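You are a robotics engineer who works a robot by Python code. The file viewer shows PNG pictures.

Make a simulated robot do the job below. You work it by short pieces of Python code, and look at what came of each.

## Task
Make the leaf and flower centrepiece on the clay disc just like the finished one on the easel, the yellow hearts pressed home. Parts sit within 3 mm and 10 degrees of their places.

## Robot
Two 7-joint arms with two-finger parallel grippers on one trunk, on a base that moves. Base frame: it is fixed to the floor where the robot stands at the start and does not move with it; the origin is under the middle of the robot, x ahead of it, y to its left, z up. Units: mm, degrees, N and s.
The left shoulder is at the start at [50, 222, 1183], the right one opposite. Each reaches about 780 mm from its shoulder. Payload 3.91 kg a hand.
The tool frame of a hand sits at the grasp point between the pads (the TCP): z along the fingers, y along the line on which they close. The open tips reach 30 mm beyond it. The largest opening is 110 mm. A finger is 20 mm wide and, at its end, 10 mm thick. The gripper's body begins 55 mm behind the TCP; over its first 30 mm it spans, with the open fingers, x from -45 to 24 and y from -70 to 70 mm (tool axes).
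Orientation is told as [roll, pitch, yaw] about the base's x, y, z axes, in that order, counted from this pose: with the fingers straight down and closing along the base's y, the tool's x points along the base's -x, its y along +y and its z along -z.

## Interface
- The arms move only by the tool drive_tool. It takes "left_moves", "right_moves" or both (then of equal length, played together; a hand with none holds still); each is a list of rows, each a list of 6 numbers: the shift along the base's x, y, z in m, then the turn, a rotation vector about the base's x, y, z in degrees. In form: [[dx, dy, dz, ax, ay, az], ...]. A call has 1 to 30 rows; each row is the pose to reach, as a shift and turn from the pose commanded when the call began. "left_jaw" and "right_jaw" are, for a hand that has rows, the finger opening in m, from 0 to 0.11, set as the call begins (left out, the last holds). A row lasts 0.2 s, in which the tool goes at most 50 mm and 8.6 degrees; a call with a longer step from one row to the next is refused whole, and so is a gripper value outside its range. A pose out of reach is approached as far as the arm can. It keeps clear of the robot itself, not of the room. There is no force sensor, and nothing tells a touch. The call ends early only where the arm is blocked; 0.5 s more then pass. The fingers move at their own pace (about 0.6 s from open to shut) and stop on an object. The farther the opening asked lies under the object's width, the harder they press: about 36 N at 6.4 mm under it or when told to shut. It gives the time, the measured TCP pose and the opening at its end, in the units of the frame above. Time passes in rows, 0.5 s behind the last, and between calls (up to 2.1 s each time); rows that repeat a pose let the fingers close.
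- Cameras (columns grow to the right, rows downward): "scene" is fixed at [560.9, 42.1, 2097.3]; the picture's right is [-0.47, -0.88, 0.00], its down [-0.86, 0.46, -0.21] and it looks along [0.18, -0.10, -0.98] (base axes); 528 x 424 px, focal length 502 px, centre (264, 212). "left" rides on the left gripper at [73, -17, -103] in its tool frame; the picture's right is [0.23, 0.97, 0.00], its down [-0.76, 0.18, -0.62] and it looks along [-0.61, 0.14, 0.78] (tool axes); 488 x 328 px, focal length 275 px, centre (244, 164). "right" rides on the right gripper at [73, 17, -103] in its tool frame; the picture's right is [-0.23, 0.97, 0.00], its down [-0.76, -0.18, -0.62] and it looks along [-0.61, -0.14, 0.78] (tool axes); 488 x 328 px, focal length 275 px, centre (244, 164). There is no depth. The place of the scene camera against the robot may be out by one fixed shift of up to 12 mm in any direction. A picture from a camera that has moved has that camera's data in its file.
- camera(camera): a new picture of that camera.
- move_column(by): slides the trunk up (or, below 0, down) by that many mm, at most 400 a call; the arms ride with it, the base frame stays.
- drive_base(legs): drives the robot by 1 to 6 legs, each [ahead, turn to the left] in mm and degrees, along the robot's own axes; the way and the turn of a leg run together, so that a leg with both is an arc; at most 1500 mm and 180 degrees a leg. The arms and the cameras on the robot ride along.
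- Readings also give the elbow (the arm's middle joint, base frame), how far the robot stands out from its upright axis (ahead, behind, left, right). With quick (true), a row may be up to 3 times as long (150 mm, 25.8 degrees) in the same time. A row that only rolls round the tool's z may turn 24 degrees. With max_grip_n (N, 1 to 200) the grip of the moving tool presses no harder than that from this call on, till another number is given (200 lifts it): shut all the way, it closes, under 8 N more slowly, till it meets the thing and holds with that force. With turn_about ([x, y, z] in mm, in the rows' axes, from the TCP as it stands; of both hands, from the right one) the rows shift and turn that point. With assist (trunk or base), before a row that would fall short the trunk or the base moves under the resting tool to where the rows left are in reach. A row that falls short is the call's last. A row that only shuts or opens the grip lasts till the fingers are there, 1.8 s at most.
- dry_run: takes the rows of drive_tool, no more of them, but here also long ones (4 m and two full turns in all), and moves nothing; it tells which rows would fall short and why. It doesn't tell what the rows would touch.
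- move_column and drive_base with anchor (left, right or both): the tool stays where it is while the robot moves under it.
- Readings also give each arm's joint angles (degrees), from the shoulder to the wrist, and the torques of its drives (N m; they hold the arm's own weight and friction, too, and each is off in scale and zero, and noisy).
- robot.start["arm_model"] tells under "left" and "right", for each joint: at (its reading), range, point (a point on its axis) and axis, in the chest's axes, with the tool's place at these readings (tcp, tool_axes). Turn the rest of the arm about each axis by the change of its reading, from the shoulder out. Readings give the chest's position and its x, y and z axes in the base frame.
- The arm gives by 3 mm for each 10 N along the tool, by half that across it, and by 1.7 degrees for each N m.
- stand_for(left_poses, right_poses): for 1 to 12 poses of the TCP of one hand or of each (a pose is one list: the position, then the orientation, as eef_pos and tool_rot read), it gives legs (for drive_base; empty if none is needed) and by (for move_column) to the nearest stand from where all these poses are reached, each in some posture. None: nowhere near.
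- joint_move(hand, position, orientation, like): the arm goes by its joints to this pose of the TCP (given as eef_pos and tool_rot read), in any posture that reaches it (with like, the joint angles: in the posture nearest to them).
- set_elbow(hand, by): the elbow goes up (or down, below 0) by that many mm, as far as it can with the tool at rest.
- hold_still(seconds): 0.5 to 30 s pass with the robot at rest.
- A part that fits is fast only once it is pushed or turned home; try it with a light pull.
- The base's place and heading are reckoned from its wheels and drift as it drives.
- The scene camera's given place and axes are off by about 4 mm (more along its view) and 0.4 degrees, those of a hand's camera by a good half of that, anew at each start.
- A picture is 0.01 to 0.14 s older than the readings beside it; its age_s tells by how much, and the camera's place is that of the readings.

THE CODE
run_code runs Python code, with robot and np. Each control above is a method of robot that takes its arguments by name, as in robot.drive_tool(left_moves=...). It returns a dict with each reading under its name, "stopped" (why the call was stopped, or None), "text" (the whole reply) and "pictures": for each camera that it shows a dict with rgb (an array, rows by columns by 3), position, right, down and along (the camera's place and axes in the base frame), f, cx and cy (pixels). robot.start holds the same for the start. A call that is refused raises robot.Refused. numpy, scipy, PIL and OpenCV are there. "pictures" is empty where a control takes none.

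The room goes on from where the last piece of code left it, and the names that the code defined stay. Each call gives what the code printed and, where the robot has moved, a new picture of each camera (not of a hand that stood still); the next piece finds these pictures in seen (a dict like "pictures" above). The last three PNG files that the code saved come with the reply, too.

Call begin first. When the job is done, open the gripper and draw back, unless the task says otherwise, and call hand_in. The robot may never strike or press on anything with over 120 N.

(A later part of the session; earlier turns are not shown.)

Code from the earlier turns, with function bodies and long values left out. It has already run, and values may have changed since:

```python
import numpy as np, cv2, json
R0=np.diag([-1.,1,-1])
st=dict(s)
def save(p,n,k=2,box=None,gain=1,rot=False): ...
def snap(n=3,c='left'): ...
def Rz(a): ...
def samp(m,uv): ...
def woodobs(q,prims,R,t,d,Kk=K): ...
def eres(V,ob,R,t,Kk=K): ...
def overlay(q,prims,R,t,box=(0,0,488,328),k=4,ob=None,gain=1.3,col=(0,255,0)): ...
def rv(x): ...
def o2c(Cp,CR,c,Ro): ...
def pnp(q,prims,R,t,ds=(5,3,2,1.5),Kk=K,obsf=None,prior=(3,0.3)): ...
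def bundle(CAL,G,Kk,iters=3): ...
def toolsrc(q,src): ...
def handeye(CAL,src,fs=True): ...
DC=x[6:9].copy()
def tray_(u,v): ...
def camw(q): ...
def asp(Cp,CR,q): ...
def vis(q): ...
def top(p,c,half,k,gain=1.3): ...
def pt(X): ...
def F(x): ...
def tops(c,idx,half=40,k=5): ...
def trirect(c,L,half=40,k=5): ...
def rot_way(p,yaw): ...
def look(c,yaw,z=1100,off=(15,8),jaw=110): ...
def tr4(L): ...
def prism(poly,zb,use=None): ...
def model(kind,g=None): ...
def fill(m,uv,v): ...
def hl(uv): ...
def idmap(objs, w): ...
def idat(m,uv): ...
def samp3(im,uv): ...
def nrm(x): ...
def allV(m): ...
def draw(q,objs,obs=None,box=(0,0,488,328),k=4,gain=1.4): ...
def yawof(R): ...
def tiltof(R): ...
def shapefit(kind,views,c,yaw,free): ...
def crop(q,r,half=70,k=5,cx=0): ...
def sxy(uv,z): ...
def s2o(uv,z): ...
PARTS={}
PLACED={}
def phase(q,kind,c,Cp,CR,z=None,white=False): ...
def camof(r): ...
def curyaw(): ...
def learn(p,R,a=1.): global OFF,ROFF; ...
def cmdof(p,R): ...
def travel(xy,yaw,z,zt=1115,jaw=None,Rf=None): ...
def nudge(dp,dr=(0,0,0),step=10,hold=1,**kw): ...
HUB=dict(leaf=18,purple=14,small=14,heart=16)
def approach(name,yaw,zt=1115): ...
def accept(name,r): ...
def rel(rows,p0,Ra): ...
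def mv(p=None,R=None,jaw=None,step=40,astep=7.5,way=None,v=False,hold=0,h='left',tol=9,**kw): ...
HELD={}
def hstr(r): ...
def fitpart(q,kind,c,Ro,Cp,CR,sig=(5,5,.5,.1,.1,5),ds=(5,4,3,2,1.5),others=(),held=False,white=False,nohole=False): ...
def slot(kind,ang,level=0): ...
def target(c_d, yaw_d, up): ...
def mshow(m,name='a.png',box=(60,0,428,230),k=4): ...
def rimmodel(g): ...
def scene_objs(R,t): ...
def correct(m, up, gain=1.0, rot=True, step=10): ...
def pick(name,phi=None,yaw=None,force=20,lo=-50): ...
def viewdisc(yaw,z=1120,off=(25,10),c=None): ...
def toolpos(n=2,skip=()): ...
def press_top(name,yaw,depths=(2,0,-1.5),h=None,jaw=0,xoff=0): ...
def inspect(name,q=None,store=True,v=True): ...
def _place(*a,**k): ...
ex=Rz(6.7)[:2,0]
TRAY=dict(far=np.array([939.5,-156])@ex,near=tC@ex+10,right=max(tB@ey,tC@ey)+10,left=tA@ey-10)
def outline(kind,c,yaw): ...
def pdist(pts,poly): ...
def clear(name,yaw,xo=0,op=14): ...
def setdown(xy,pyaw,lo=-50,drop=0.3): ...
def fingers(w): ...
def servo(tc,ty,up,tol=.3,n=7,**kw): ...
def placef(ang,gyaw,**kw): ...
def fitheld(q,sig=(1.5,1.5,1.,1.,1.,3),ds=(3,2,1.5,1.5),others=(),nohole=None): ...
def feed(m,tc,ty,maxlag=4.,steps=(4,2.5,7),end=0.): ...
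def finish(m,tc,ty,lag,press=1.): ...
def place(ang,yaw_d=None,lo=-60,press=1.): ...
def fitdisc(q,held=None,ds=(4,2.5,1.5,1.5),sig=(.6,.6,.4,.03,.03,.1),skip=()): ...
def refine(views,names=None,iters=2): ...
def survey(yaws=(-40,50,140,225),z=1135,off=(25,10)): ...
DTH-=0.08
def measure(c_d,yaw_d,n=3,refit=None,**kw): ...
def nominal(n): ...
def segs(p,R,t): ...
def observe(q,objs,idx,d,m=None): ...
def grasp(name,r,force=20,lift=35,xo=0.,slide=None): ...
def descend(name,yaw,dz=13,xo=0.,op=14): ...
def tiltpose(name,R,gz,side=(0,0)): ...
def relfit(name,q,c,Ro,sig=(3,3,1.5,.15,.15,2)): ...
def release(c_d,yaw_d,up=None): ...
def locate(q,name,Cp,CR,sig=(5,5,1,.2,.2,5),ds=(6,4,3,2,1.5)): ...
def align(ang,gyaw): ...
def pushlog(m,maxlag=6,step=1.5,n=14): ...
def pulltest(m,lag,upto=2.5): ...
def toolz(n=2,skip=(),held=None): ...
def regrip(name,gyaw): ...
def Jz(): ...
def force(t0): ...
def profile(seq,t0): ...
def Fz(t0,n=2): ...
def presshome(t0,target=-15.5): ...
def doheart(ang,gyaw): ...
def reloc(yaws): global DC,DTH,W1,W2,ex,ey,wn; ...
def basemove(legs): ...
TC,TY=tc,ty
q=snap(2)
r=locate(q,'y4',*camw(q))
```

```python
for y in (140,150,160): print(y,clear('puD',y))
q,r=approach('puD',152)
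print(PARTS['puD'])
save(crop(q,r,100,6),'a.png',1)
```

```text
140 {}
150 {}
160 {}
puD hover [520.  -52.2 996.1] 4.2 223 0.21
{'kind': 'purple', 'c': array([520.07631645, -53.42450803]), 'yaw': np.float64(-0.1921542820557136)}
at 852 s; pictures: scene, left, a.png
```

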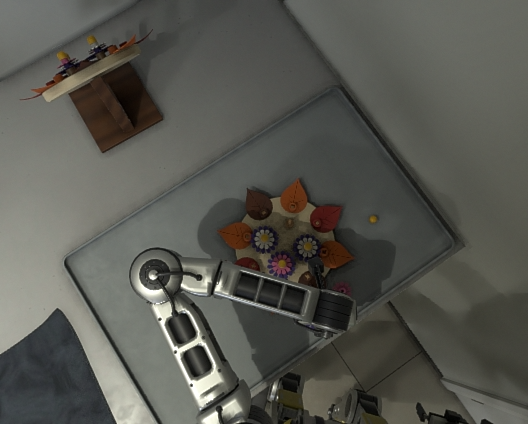

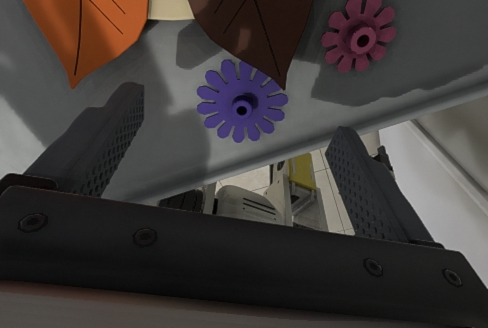

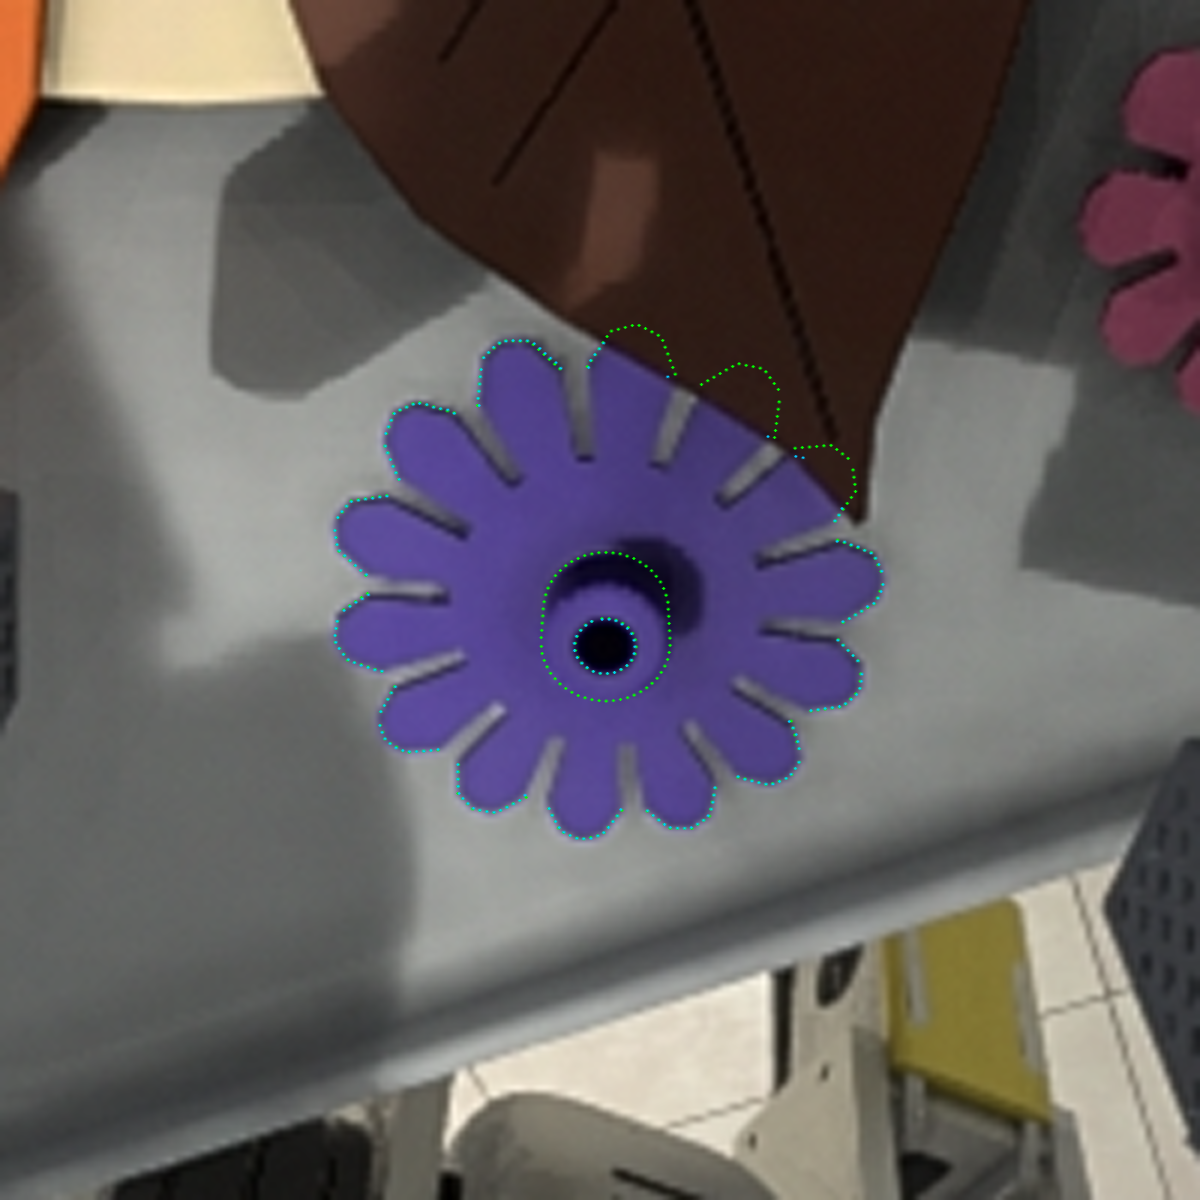

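```python
accept('puD',r)
print(clear('puD',152), 'petal-leaf gap',pdist(outline('purple',PARTS['puD']['c'],PARTS['puD']['yaw']),outline('leaf',DC+Rz(DTH)@PLACED['bB']['tc'],DTH+PLACED['bB']['ty'])))
print('near rim dist',PARTS['puD']['c']@ex-TRAY['near'])
mv(jaw=HUB['purple']+14,hold=4)
q,r=descend('puD',152)
save(crop(q,r,100,6),'a.png',1)
```

```text
{} petal-leaf gap 1.5737128169935077
near rim dist 38.54517929550826
puD low [519.04 -52.81 997.57] 4.2 162 0.14 to go [ -0.86   0.34 -13.61]
at 857 s; pictures: scene, left, a.png
```

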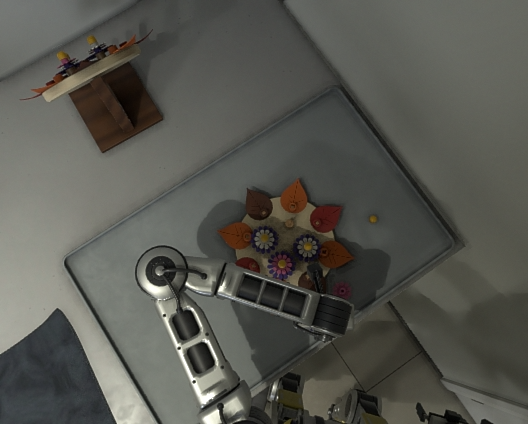

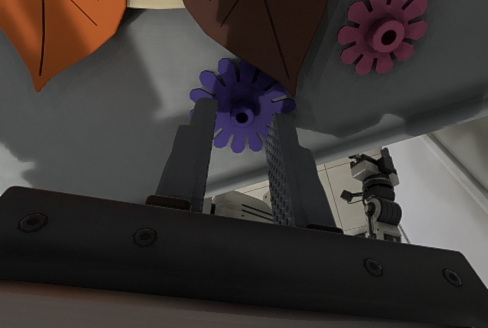

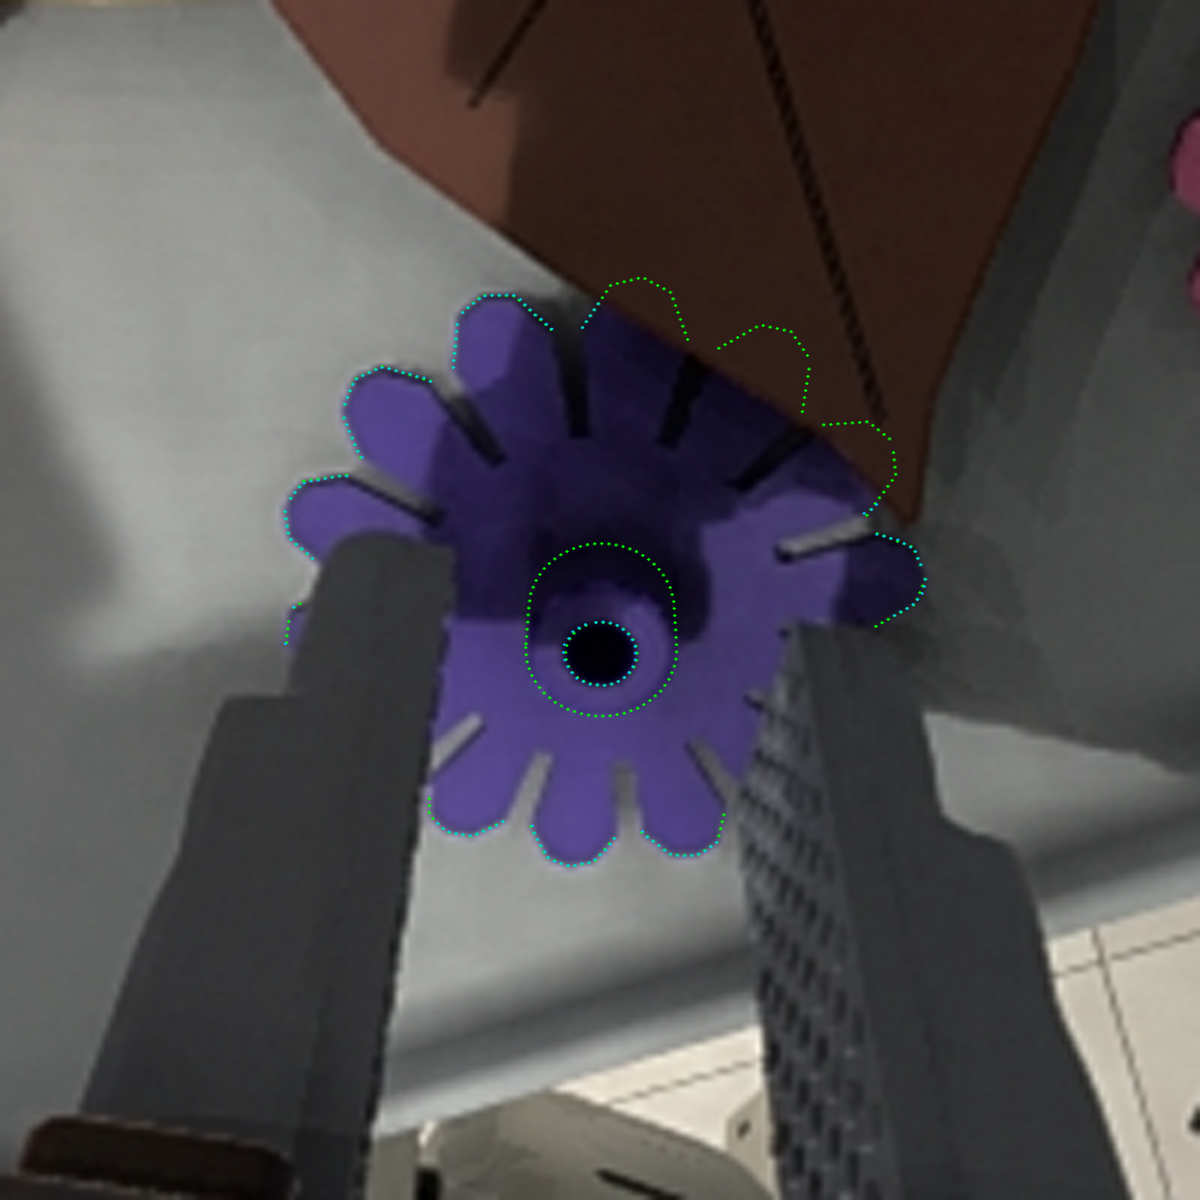

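```python
q,a=grasp('puD',r,slide=(-3.5,11))
save(crop(q,a,100,6),'a.png',1)
```

```text
open   c [ 0.86  1.07 29.93] tilt [ 0.11 -0.04] yaw -147.87 n 163 e 0.15
 lifted c [ 1.02 -0.04 29.93] tilt [0.08 0.53] yaw -148.00 n 214 e 0.15 w 12.9
at 862 s; pictures: scene, left, a.png
```

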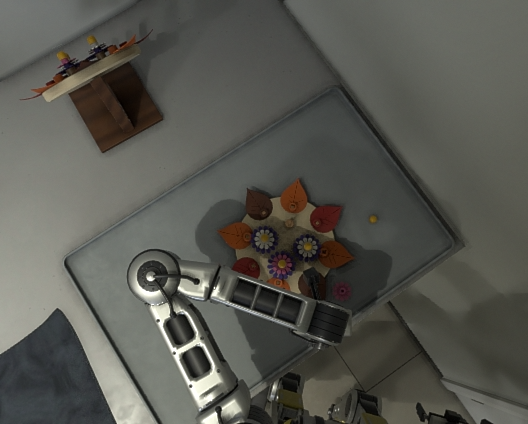

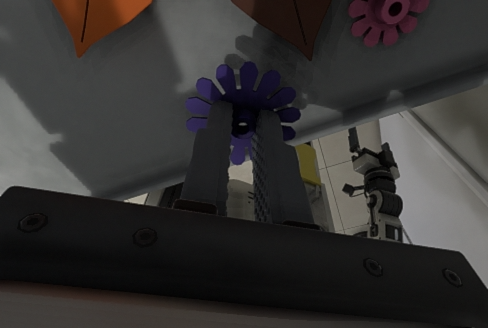

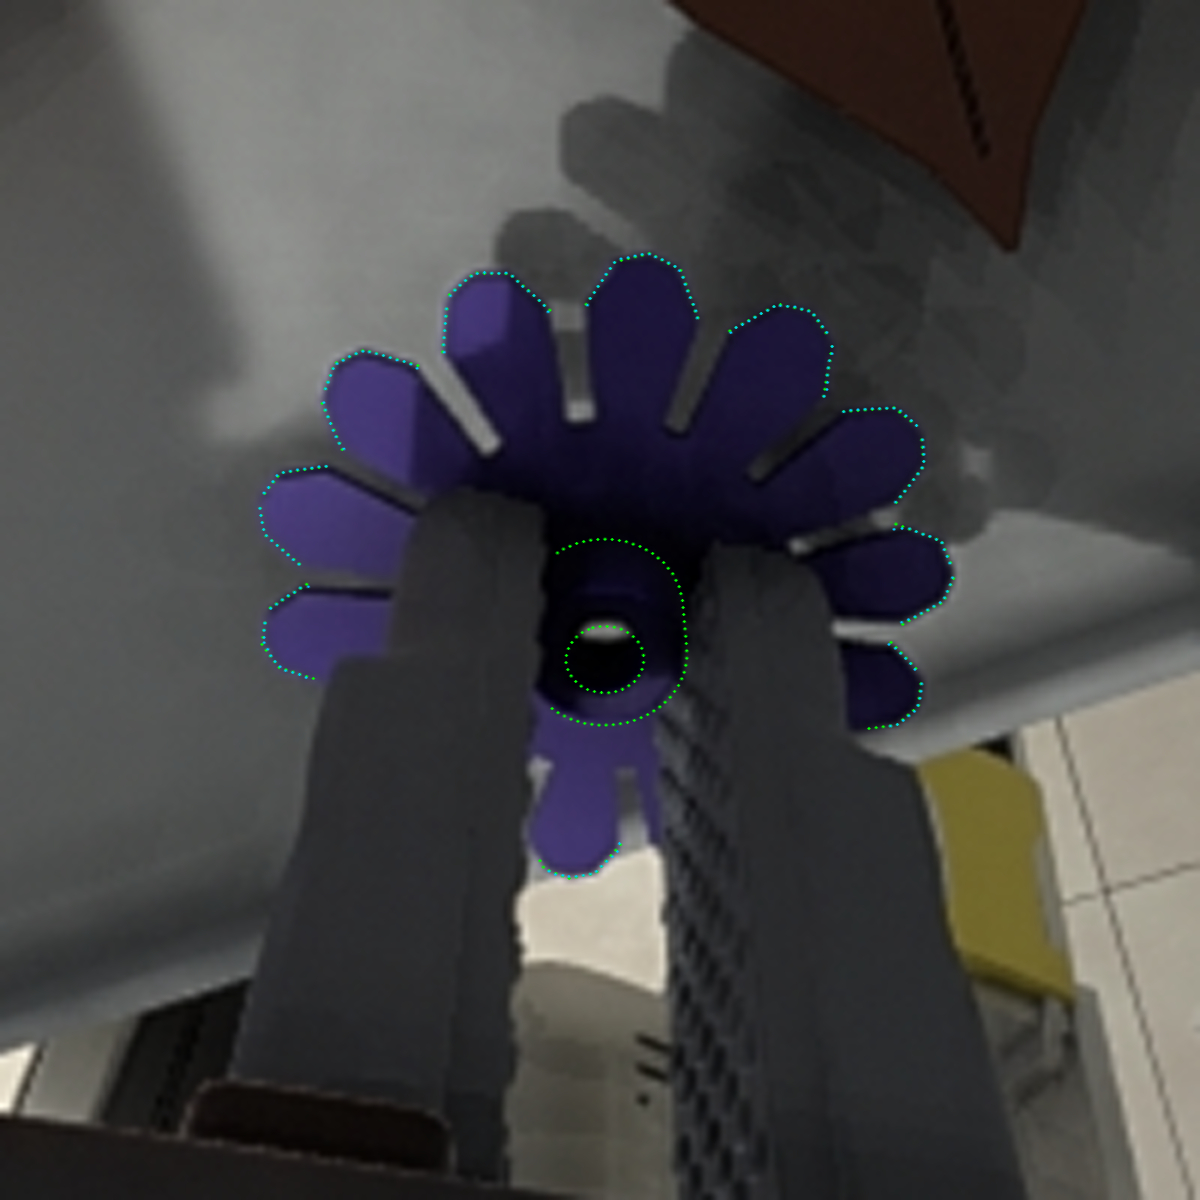

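```python
placef(315,140)
```

```text
puD seat err [ 0.48 -0.09  0.22] tilt [-0.81 -0.02] yaw err 0.44 n 248 e 0.20 disc 1518 [ 0.5 -0.   0.4  0.   0.   0. ]
at 876 s; pictures: scene, left, b.png, c.png
```

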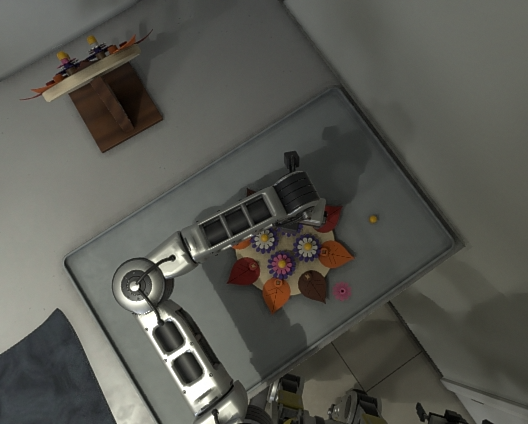

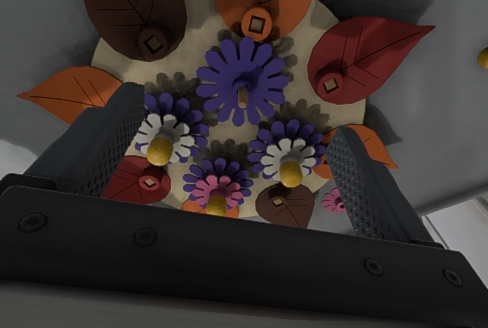

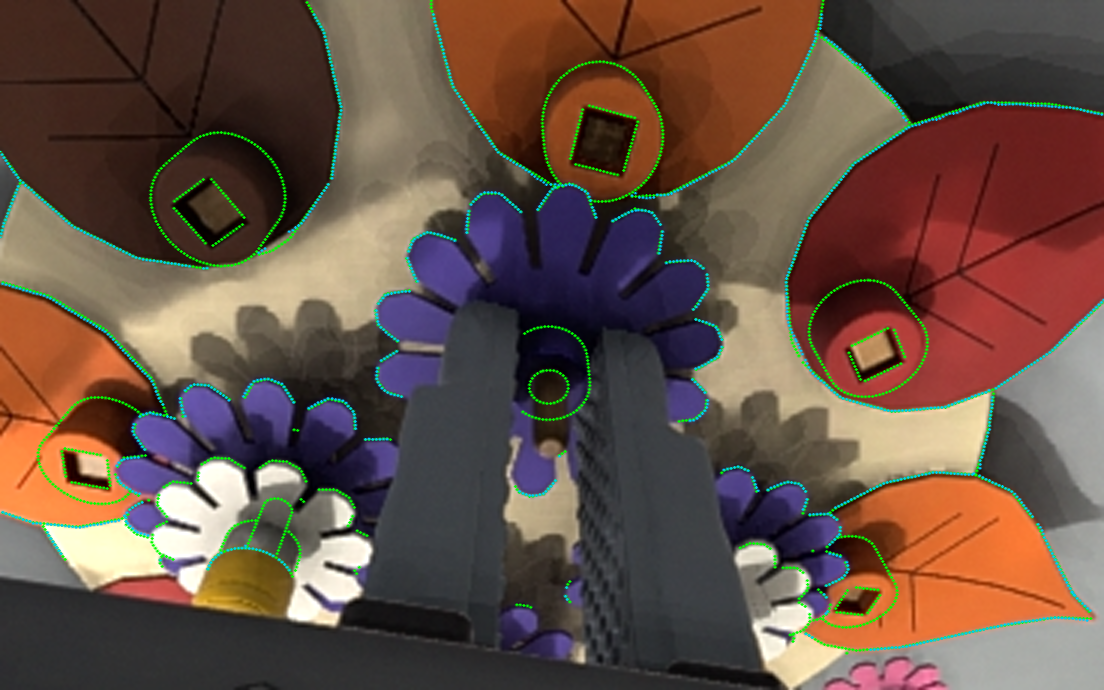

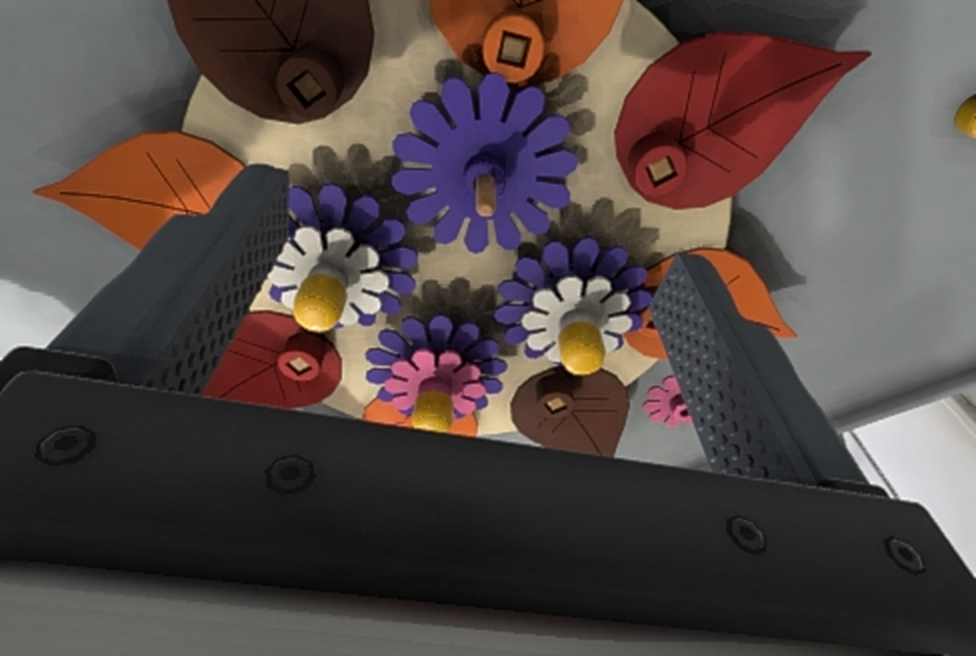

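```python
nominal('puD')
for y in (30,45,55,65,80,220,235): print(y,clear('pk1',y))
q,r=approach('pk1',55)
accept('pk1',r)
print(clear('pk1',55),'gap',[ (k,round(pdist(outline(PARTS['pk1']['kind'],PARTS['pk1']['c'],PARTS['pk1']['yaw']),outline('leaf',DC+Rz(DTH)@PLACED[k]['tc'],DTH+PLACED[k]['ty'])),1)) for k in('bB','oD')])
save(crop(q,r,100,6),'a.png',1)
```

```text
30 {}
45 {}
55 {}
65 {}
80 {}
220 {}
235 {}
pk1 hover [ 541.2 -128.5  997.7] 6.9 170 0.1
{} gap [('bB', 16.7), ('oD', 32.4)]
at 880 s; pictures: scene, left, a.png
```

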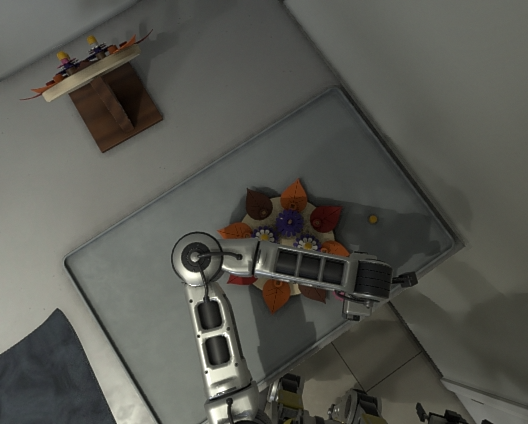

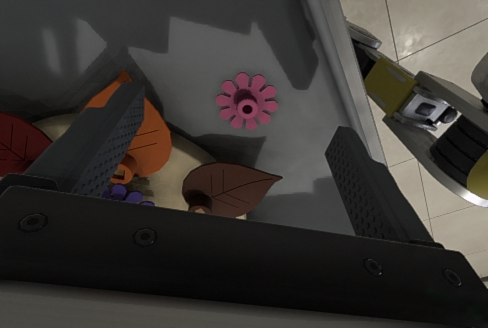

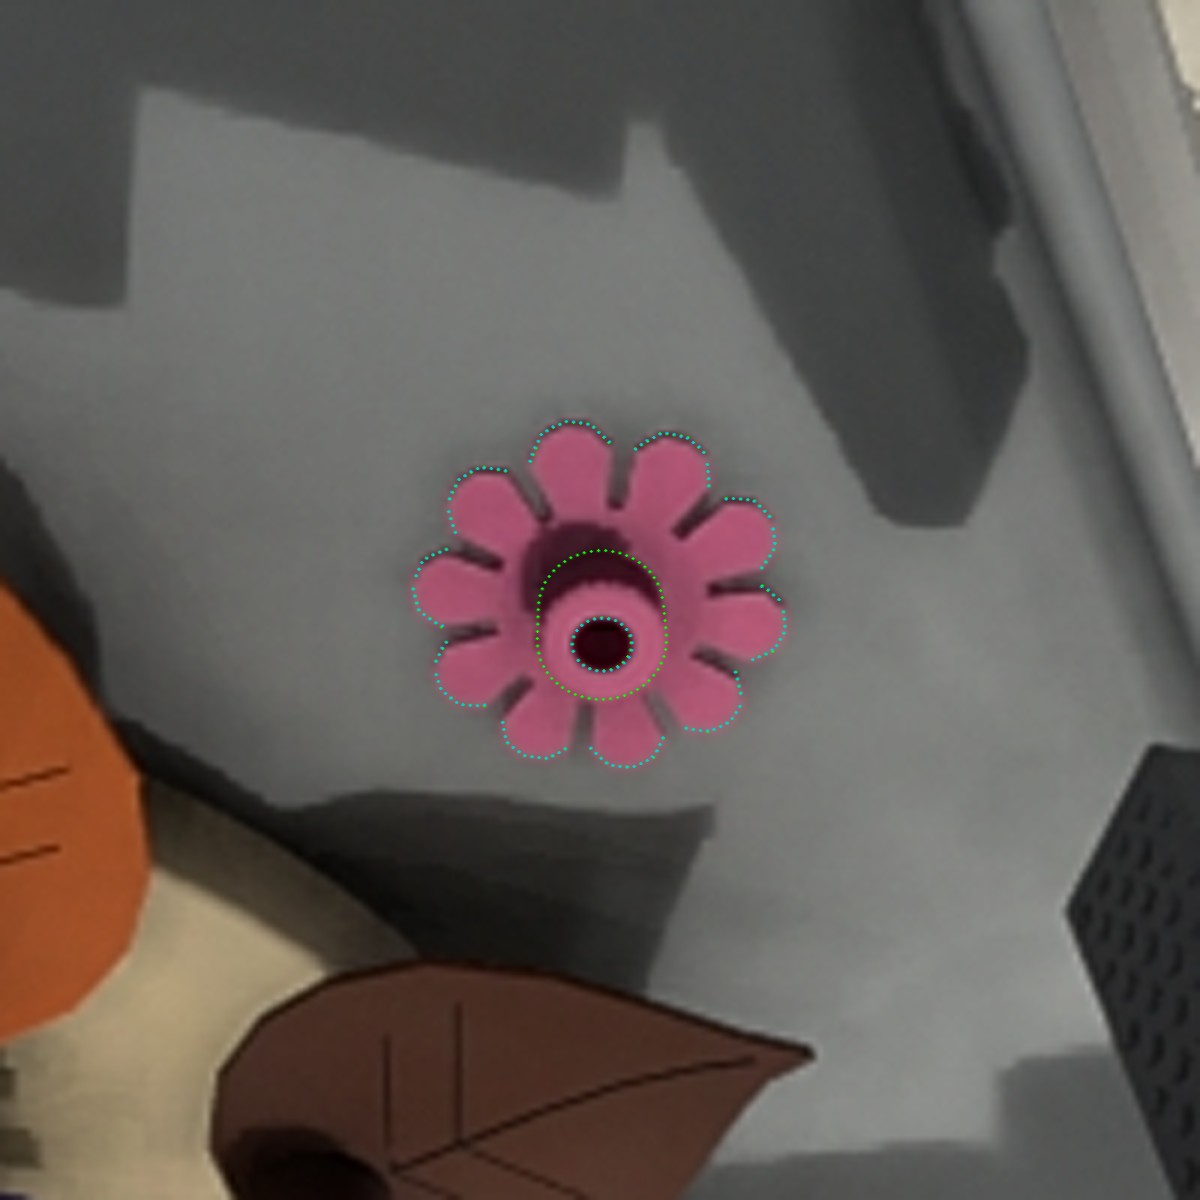

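```python
mv(jaw=HUB[PARTS['pk1']['kind']]+14,hold=4)
q,r=descend('pk1',55)
assert r['e']<.45 and np.linalg.norm(r['d'][:2])<3.5
q,a=grasp('pk1',r)
save(crop(q,a,100,6),'a.png',1)
```

```text
pk1 low [ 542.24 -129.02  997.1 ] 6.8 149 0.16 to go [ -0.59  -0.44 -13.08]
 open   c [ 0.74  0.25 29.52] tilt [-0.02  0.12] yaw -47.87 n 135 e 0.15
 lifted c [ 0.49 -0.08 29.3 ] tilt [-0.09  0.09] yaw -47.85 n 87 e 0.42 w 13.2
at 889 s; pictures: scene, left, a.png
```

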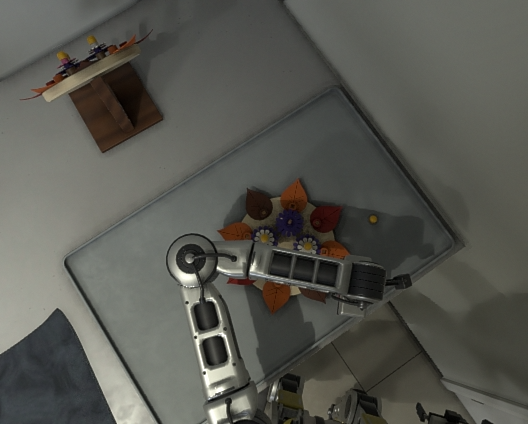

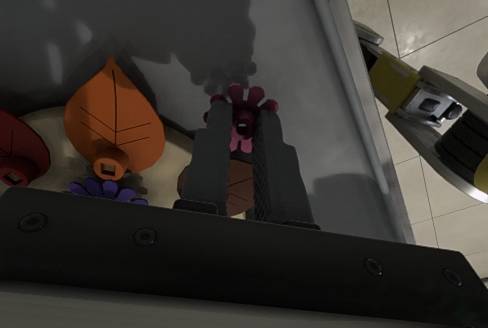

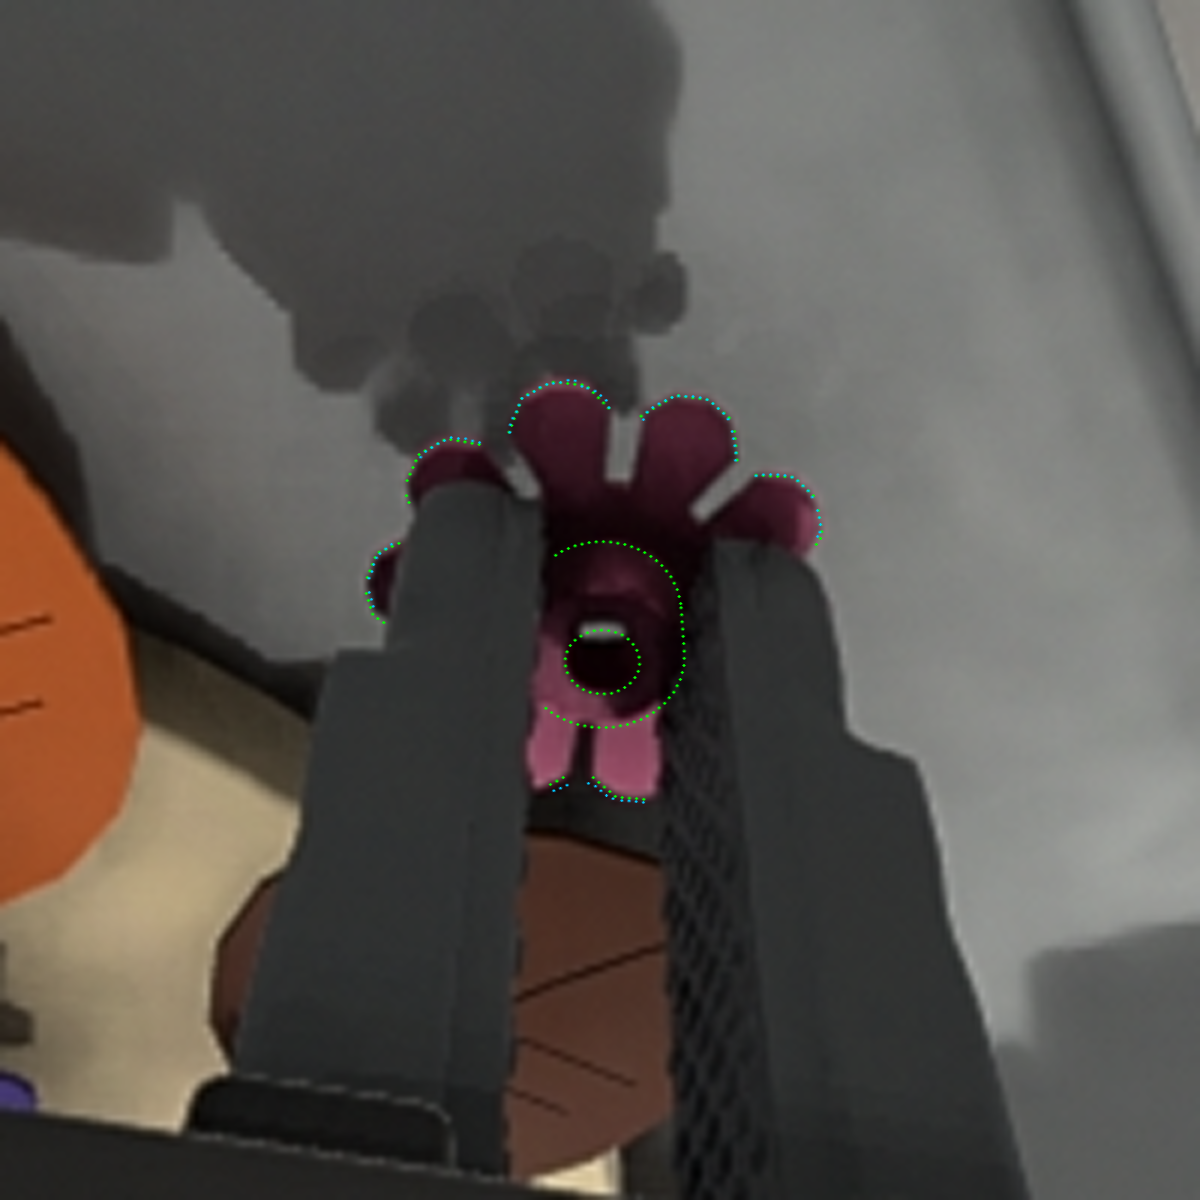

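```python
HELD['c'][0]=.6
placef(315,140)
```

```text
pk1 seat err [ 0.03 -0.5   1.32] tilt [-0.62  0.19] yaw err 0.76 n 140 e 0.37 disc 1777 [-0.4  0.1 -0.2  0.  -0.   0. ]
at 901 s; pictures: scene, left, b.png, c.png
```

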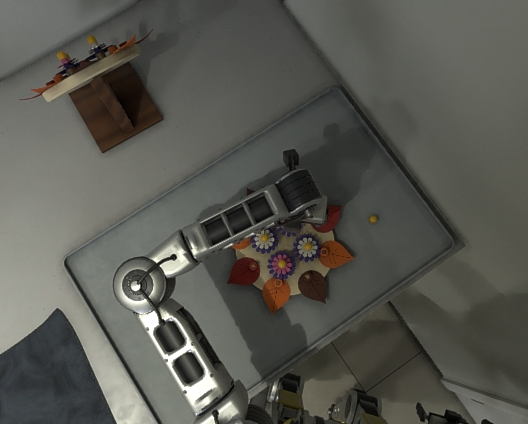

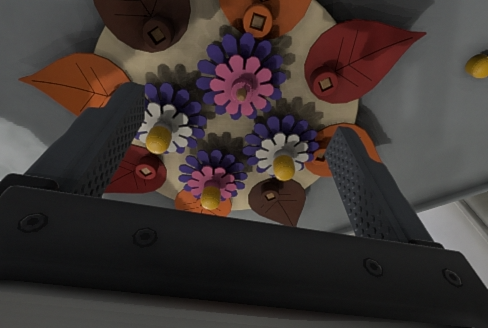

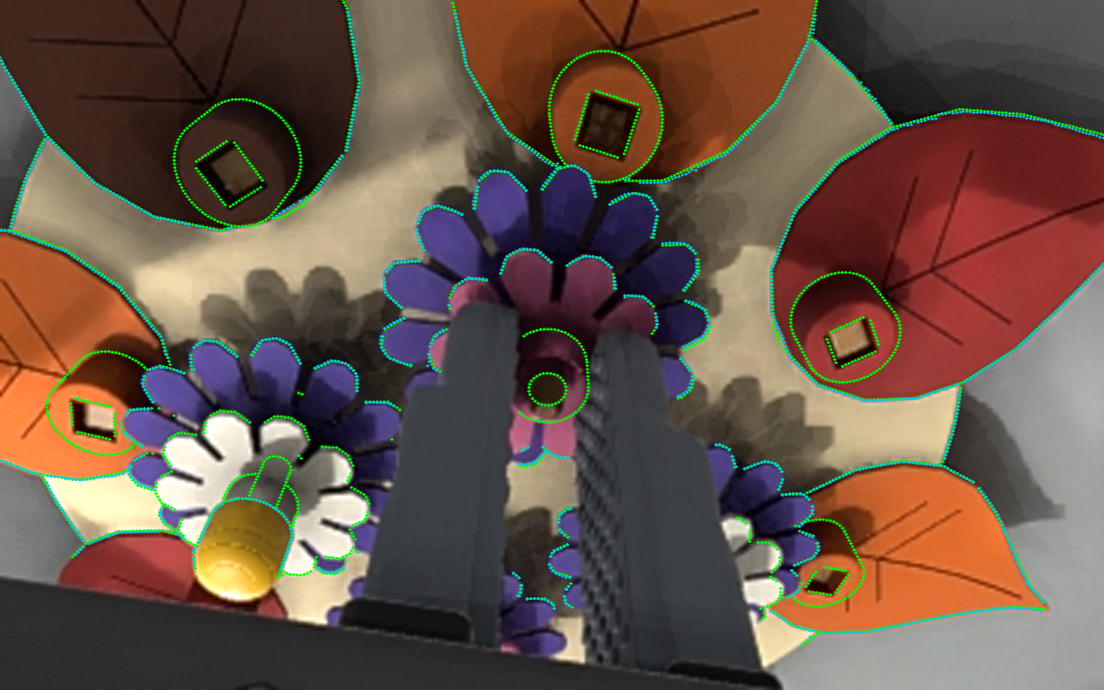

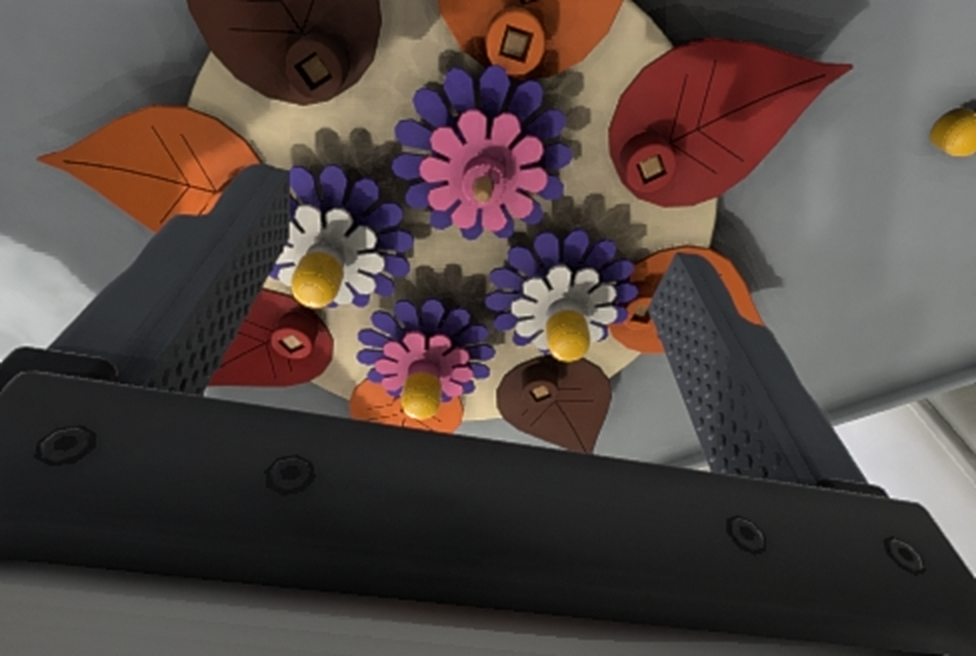

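```python
nominal('pk1')
for y in (6.7,30,60,97): print(y,clear('y4',y))
q,a=pick('y4',yaw=6.7,force=36)
save(crop(q,a,100,6),'a.png',1)
```

```text
6.7 {}
30 {}
60 {}
97 {}
y4 hover [ 650.3 -264.6  996.4] -0.1 69 0.12
y4 low [ 648.98 -264.61  996.46] -0.1 82 0.11 to go [ -0.77  -0.41 -11.67]
 open   c [ 0.26  0.79 30.46] tilt [-0.07 -0.02] yaw -6.93 n 88 e 0.19
 lifted c [-0.55  0.18 30.2 ] tilt [-0.06 -0.03] yaw -6.93 n 61 e 0.17 w 14.7
at 912 s; pictures: scene, left, a.png
```

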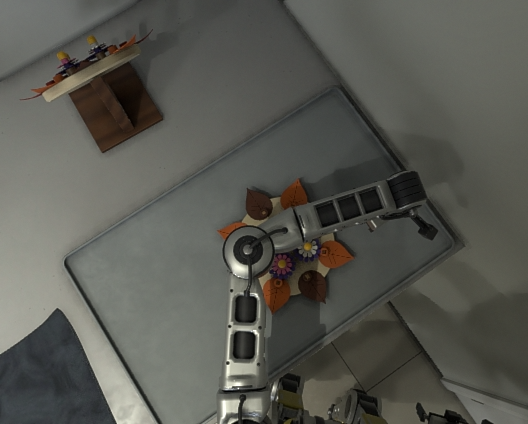

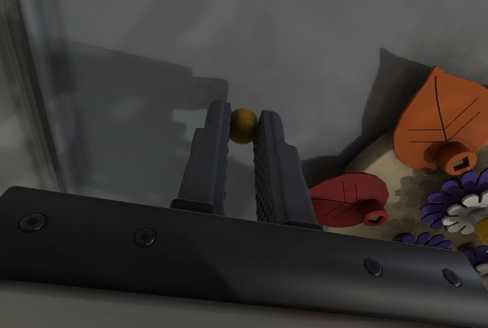

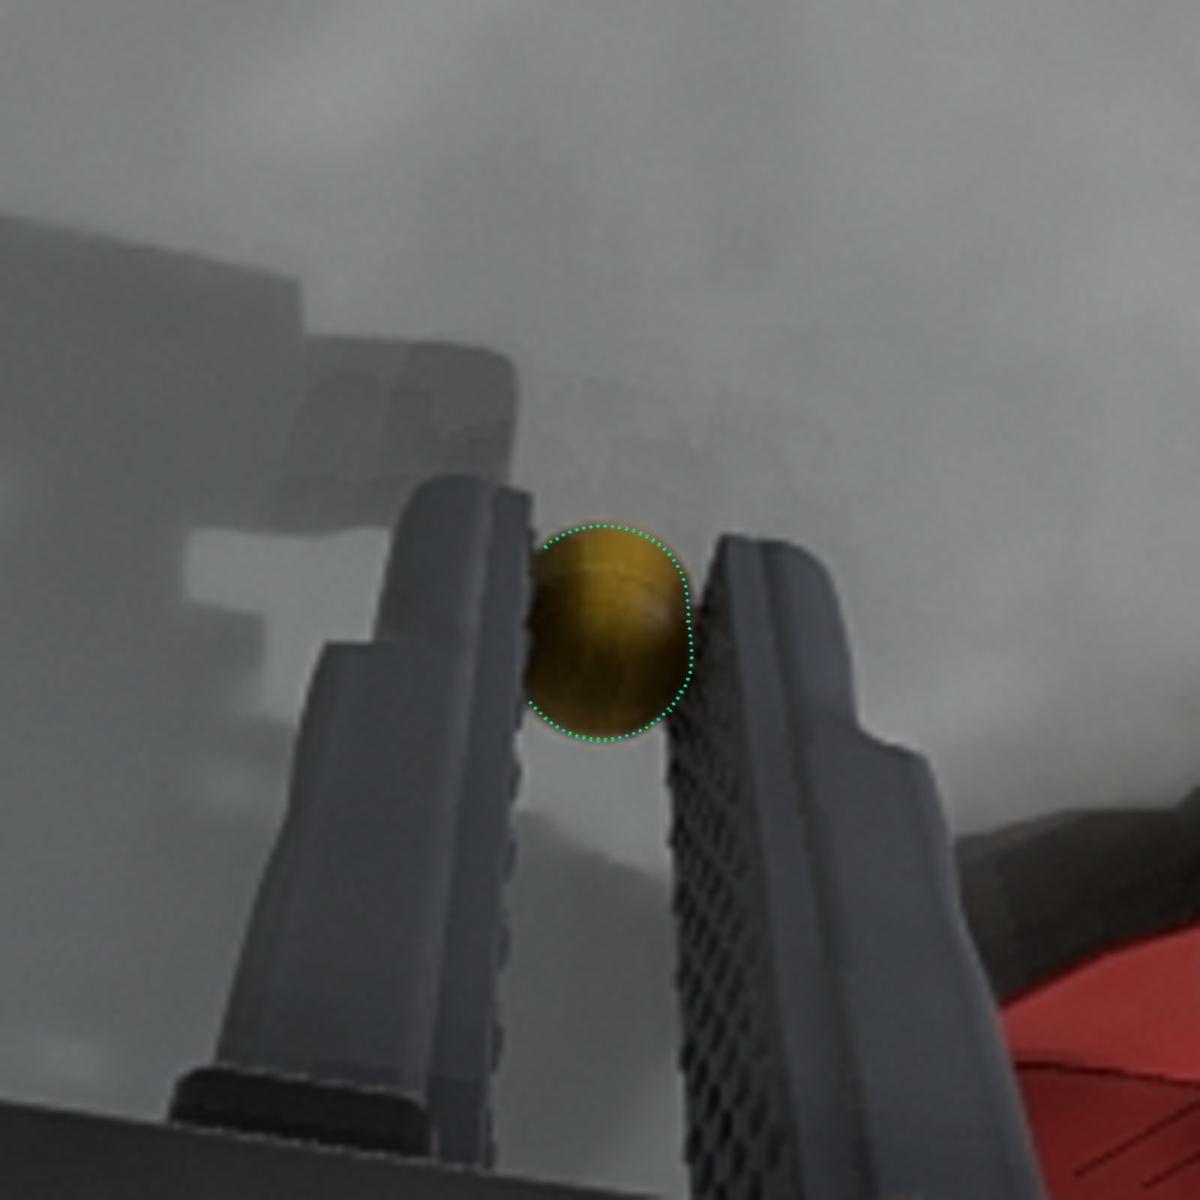

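```python
doheart(315,140)
```

```text
aligned [ 0.07 -0.15  8.97]
fed [-0.23  0.22  0.19] 1.6
press [-2.8, -6.3, -10.9, -13.6, -14.9, -16.3] z -1.83 slip 0.4 pull [(-1.8, 0.0), (-2.2, -0.0), (0.7, -0.0), (0.4, -0.0), (0.8, -0.0), (0.3, -0.0), (2.0, -0.0), (2.7, 0.0), (4.3, -0.0)] HELD
  re-press F -9.9 z -2.01
at 948 s; pictures: scene, left, c.png
```

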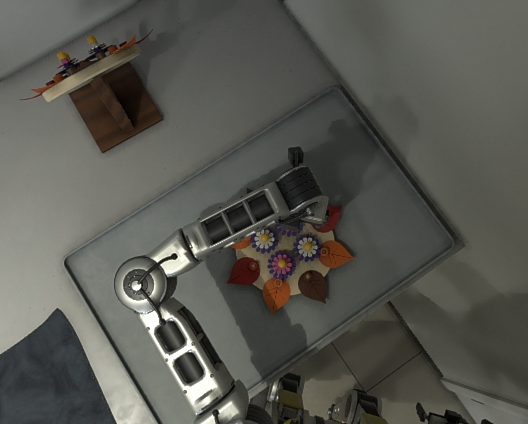

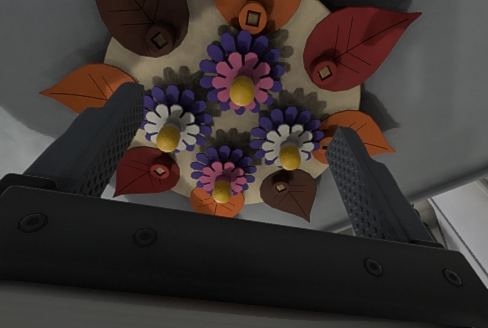

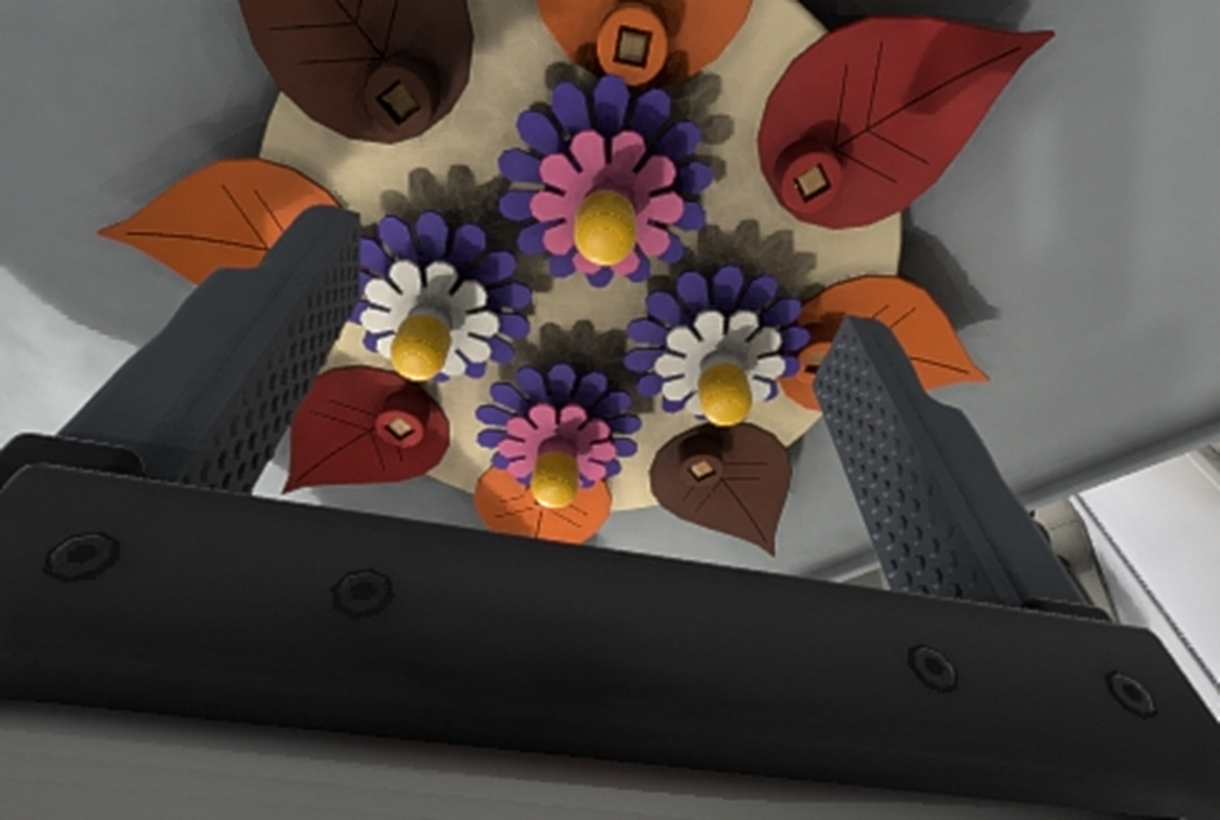

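```python
VS=survey()
FD=refine(VS,iters=3)
ims=[np.asarray(draw(q,d['objs'],None,(40,0,440,230),2)) if False else q['rgb'] for q,d in zip(VS,FD)]
from PIL import Image
M=np.vstack([np.hstack([i[:240] for i in ims[:2]]),np.hstack([i[:240] for i in ims[2:]])])
M=np.clip(M.astype(float)*1.35,0,255).astype(np.uint8)
Image.fromarray(M).resize((M.shape[1]*2,M.shape[0]*2),Image.LANCZOS).save('a.png')
```

```text
r1 err [ 0.05  0.02 -0.36] tilt [-0.  -0.5] yaw 0.1 n 577 e 0.36
oD err [-0.32  0.12  0.75] tilt [-2.7 -2.5] yaw -0.0 n 400 e 0.21
oB err [-0.42 -0.07  0.49] tilt [-2.4  2.1] yaw -0.1 n 373 e 0.24
oA err [ 0.18 -0.14  0.33] tilt [1.7 1.5] yaw -0.1 n 406 e 0.19
bA err [ 0.01  0.32 -0.34] tilt [0.6 0.3] yaw -0.1 n 570 e 0.33
r2 err [-0.23 -0.2  -0.24] tilt [-0.   0.6] yaw -0.0 n 589 e 0.31
puB err [-0.14 -0.26 -0.15] tilt [-0.  -0.2] yaw 1.1 n 721 e 0.20
puA err [ 0.13  0.12 -0.11] tilt [-0.   0.2] yaw -1.6 n 703 e 0.19
puC err [-0.05  0.14 -0.12] tilt [-0. -0.] yaw -0.6 n 705 e 0.21
pk2 err [ 0.28 -0.27 -0.  ] tilt [-0.2  0.2] yaw -1.4 n 430 e 0.34
w1 err [-0.27  0.47 -0.59] tilt [-0.4  0.1] yaw -0.4 n 478 e 0.19
w2 err [-0.11 -0.54 -0.75] tilt [0.1 0.3] yaw 0.7 n 472 e 0.21
bB err [-0.02 -0.01 -0.3 ] tilt [-0.8 -0.1] yaw -0.3 n 576 e 0.35
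y2 err [-0.17 -0.12  0.02] tilt [-0.  0.] yaw 0.0 n 224 e 0.24
y3 err [-0.2   0.12  0.06] tilt [0.3 1. ] yaw -0.0 n 228 e 0.22
y1 err [-0.19  0.07 -0.16] tilt [-0.5  0.1] yaw 0.0 n 217 e 0.19
oC err [0.11 0.   0.73] tilt [ 2.8 -2.6] yaw -0.2 n 425 e 0.28
puD err [ 0.28  0.04 -0.14] tilt [-0.1 -0.1] yaw 0.5 n 721 e 0.19
pk1 err [-0.42 -0.2  -0.07] tilt [-0.3  0.7] yaw 0.8 n 426 e 0.34
y4 err [-0.  -0.1 -0. ] tilt [0.4 1.4] yaw -0.0 n 209 e 0.25
[[-0.19  0.14  0.08  0.    0.   -0.  ]
 [ 0.38  0.36 -0.3   0.   -0.01 -0.01]
 [ 0.04 -0.17  0.08 -0.    0.   -0.04]
 [ 0.31 -0.26 -0.24  0.   -0.   -0.1 ]]
at 960 s; pictures: scene, left, a.png
```

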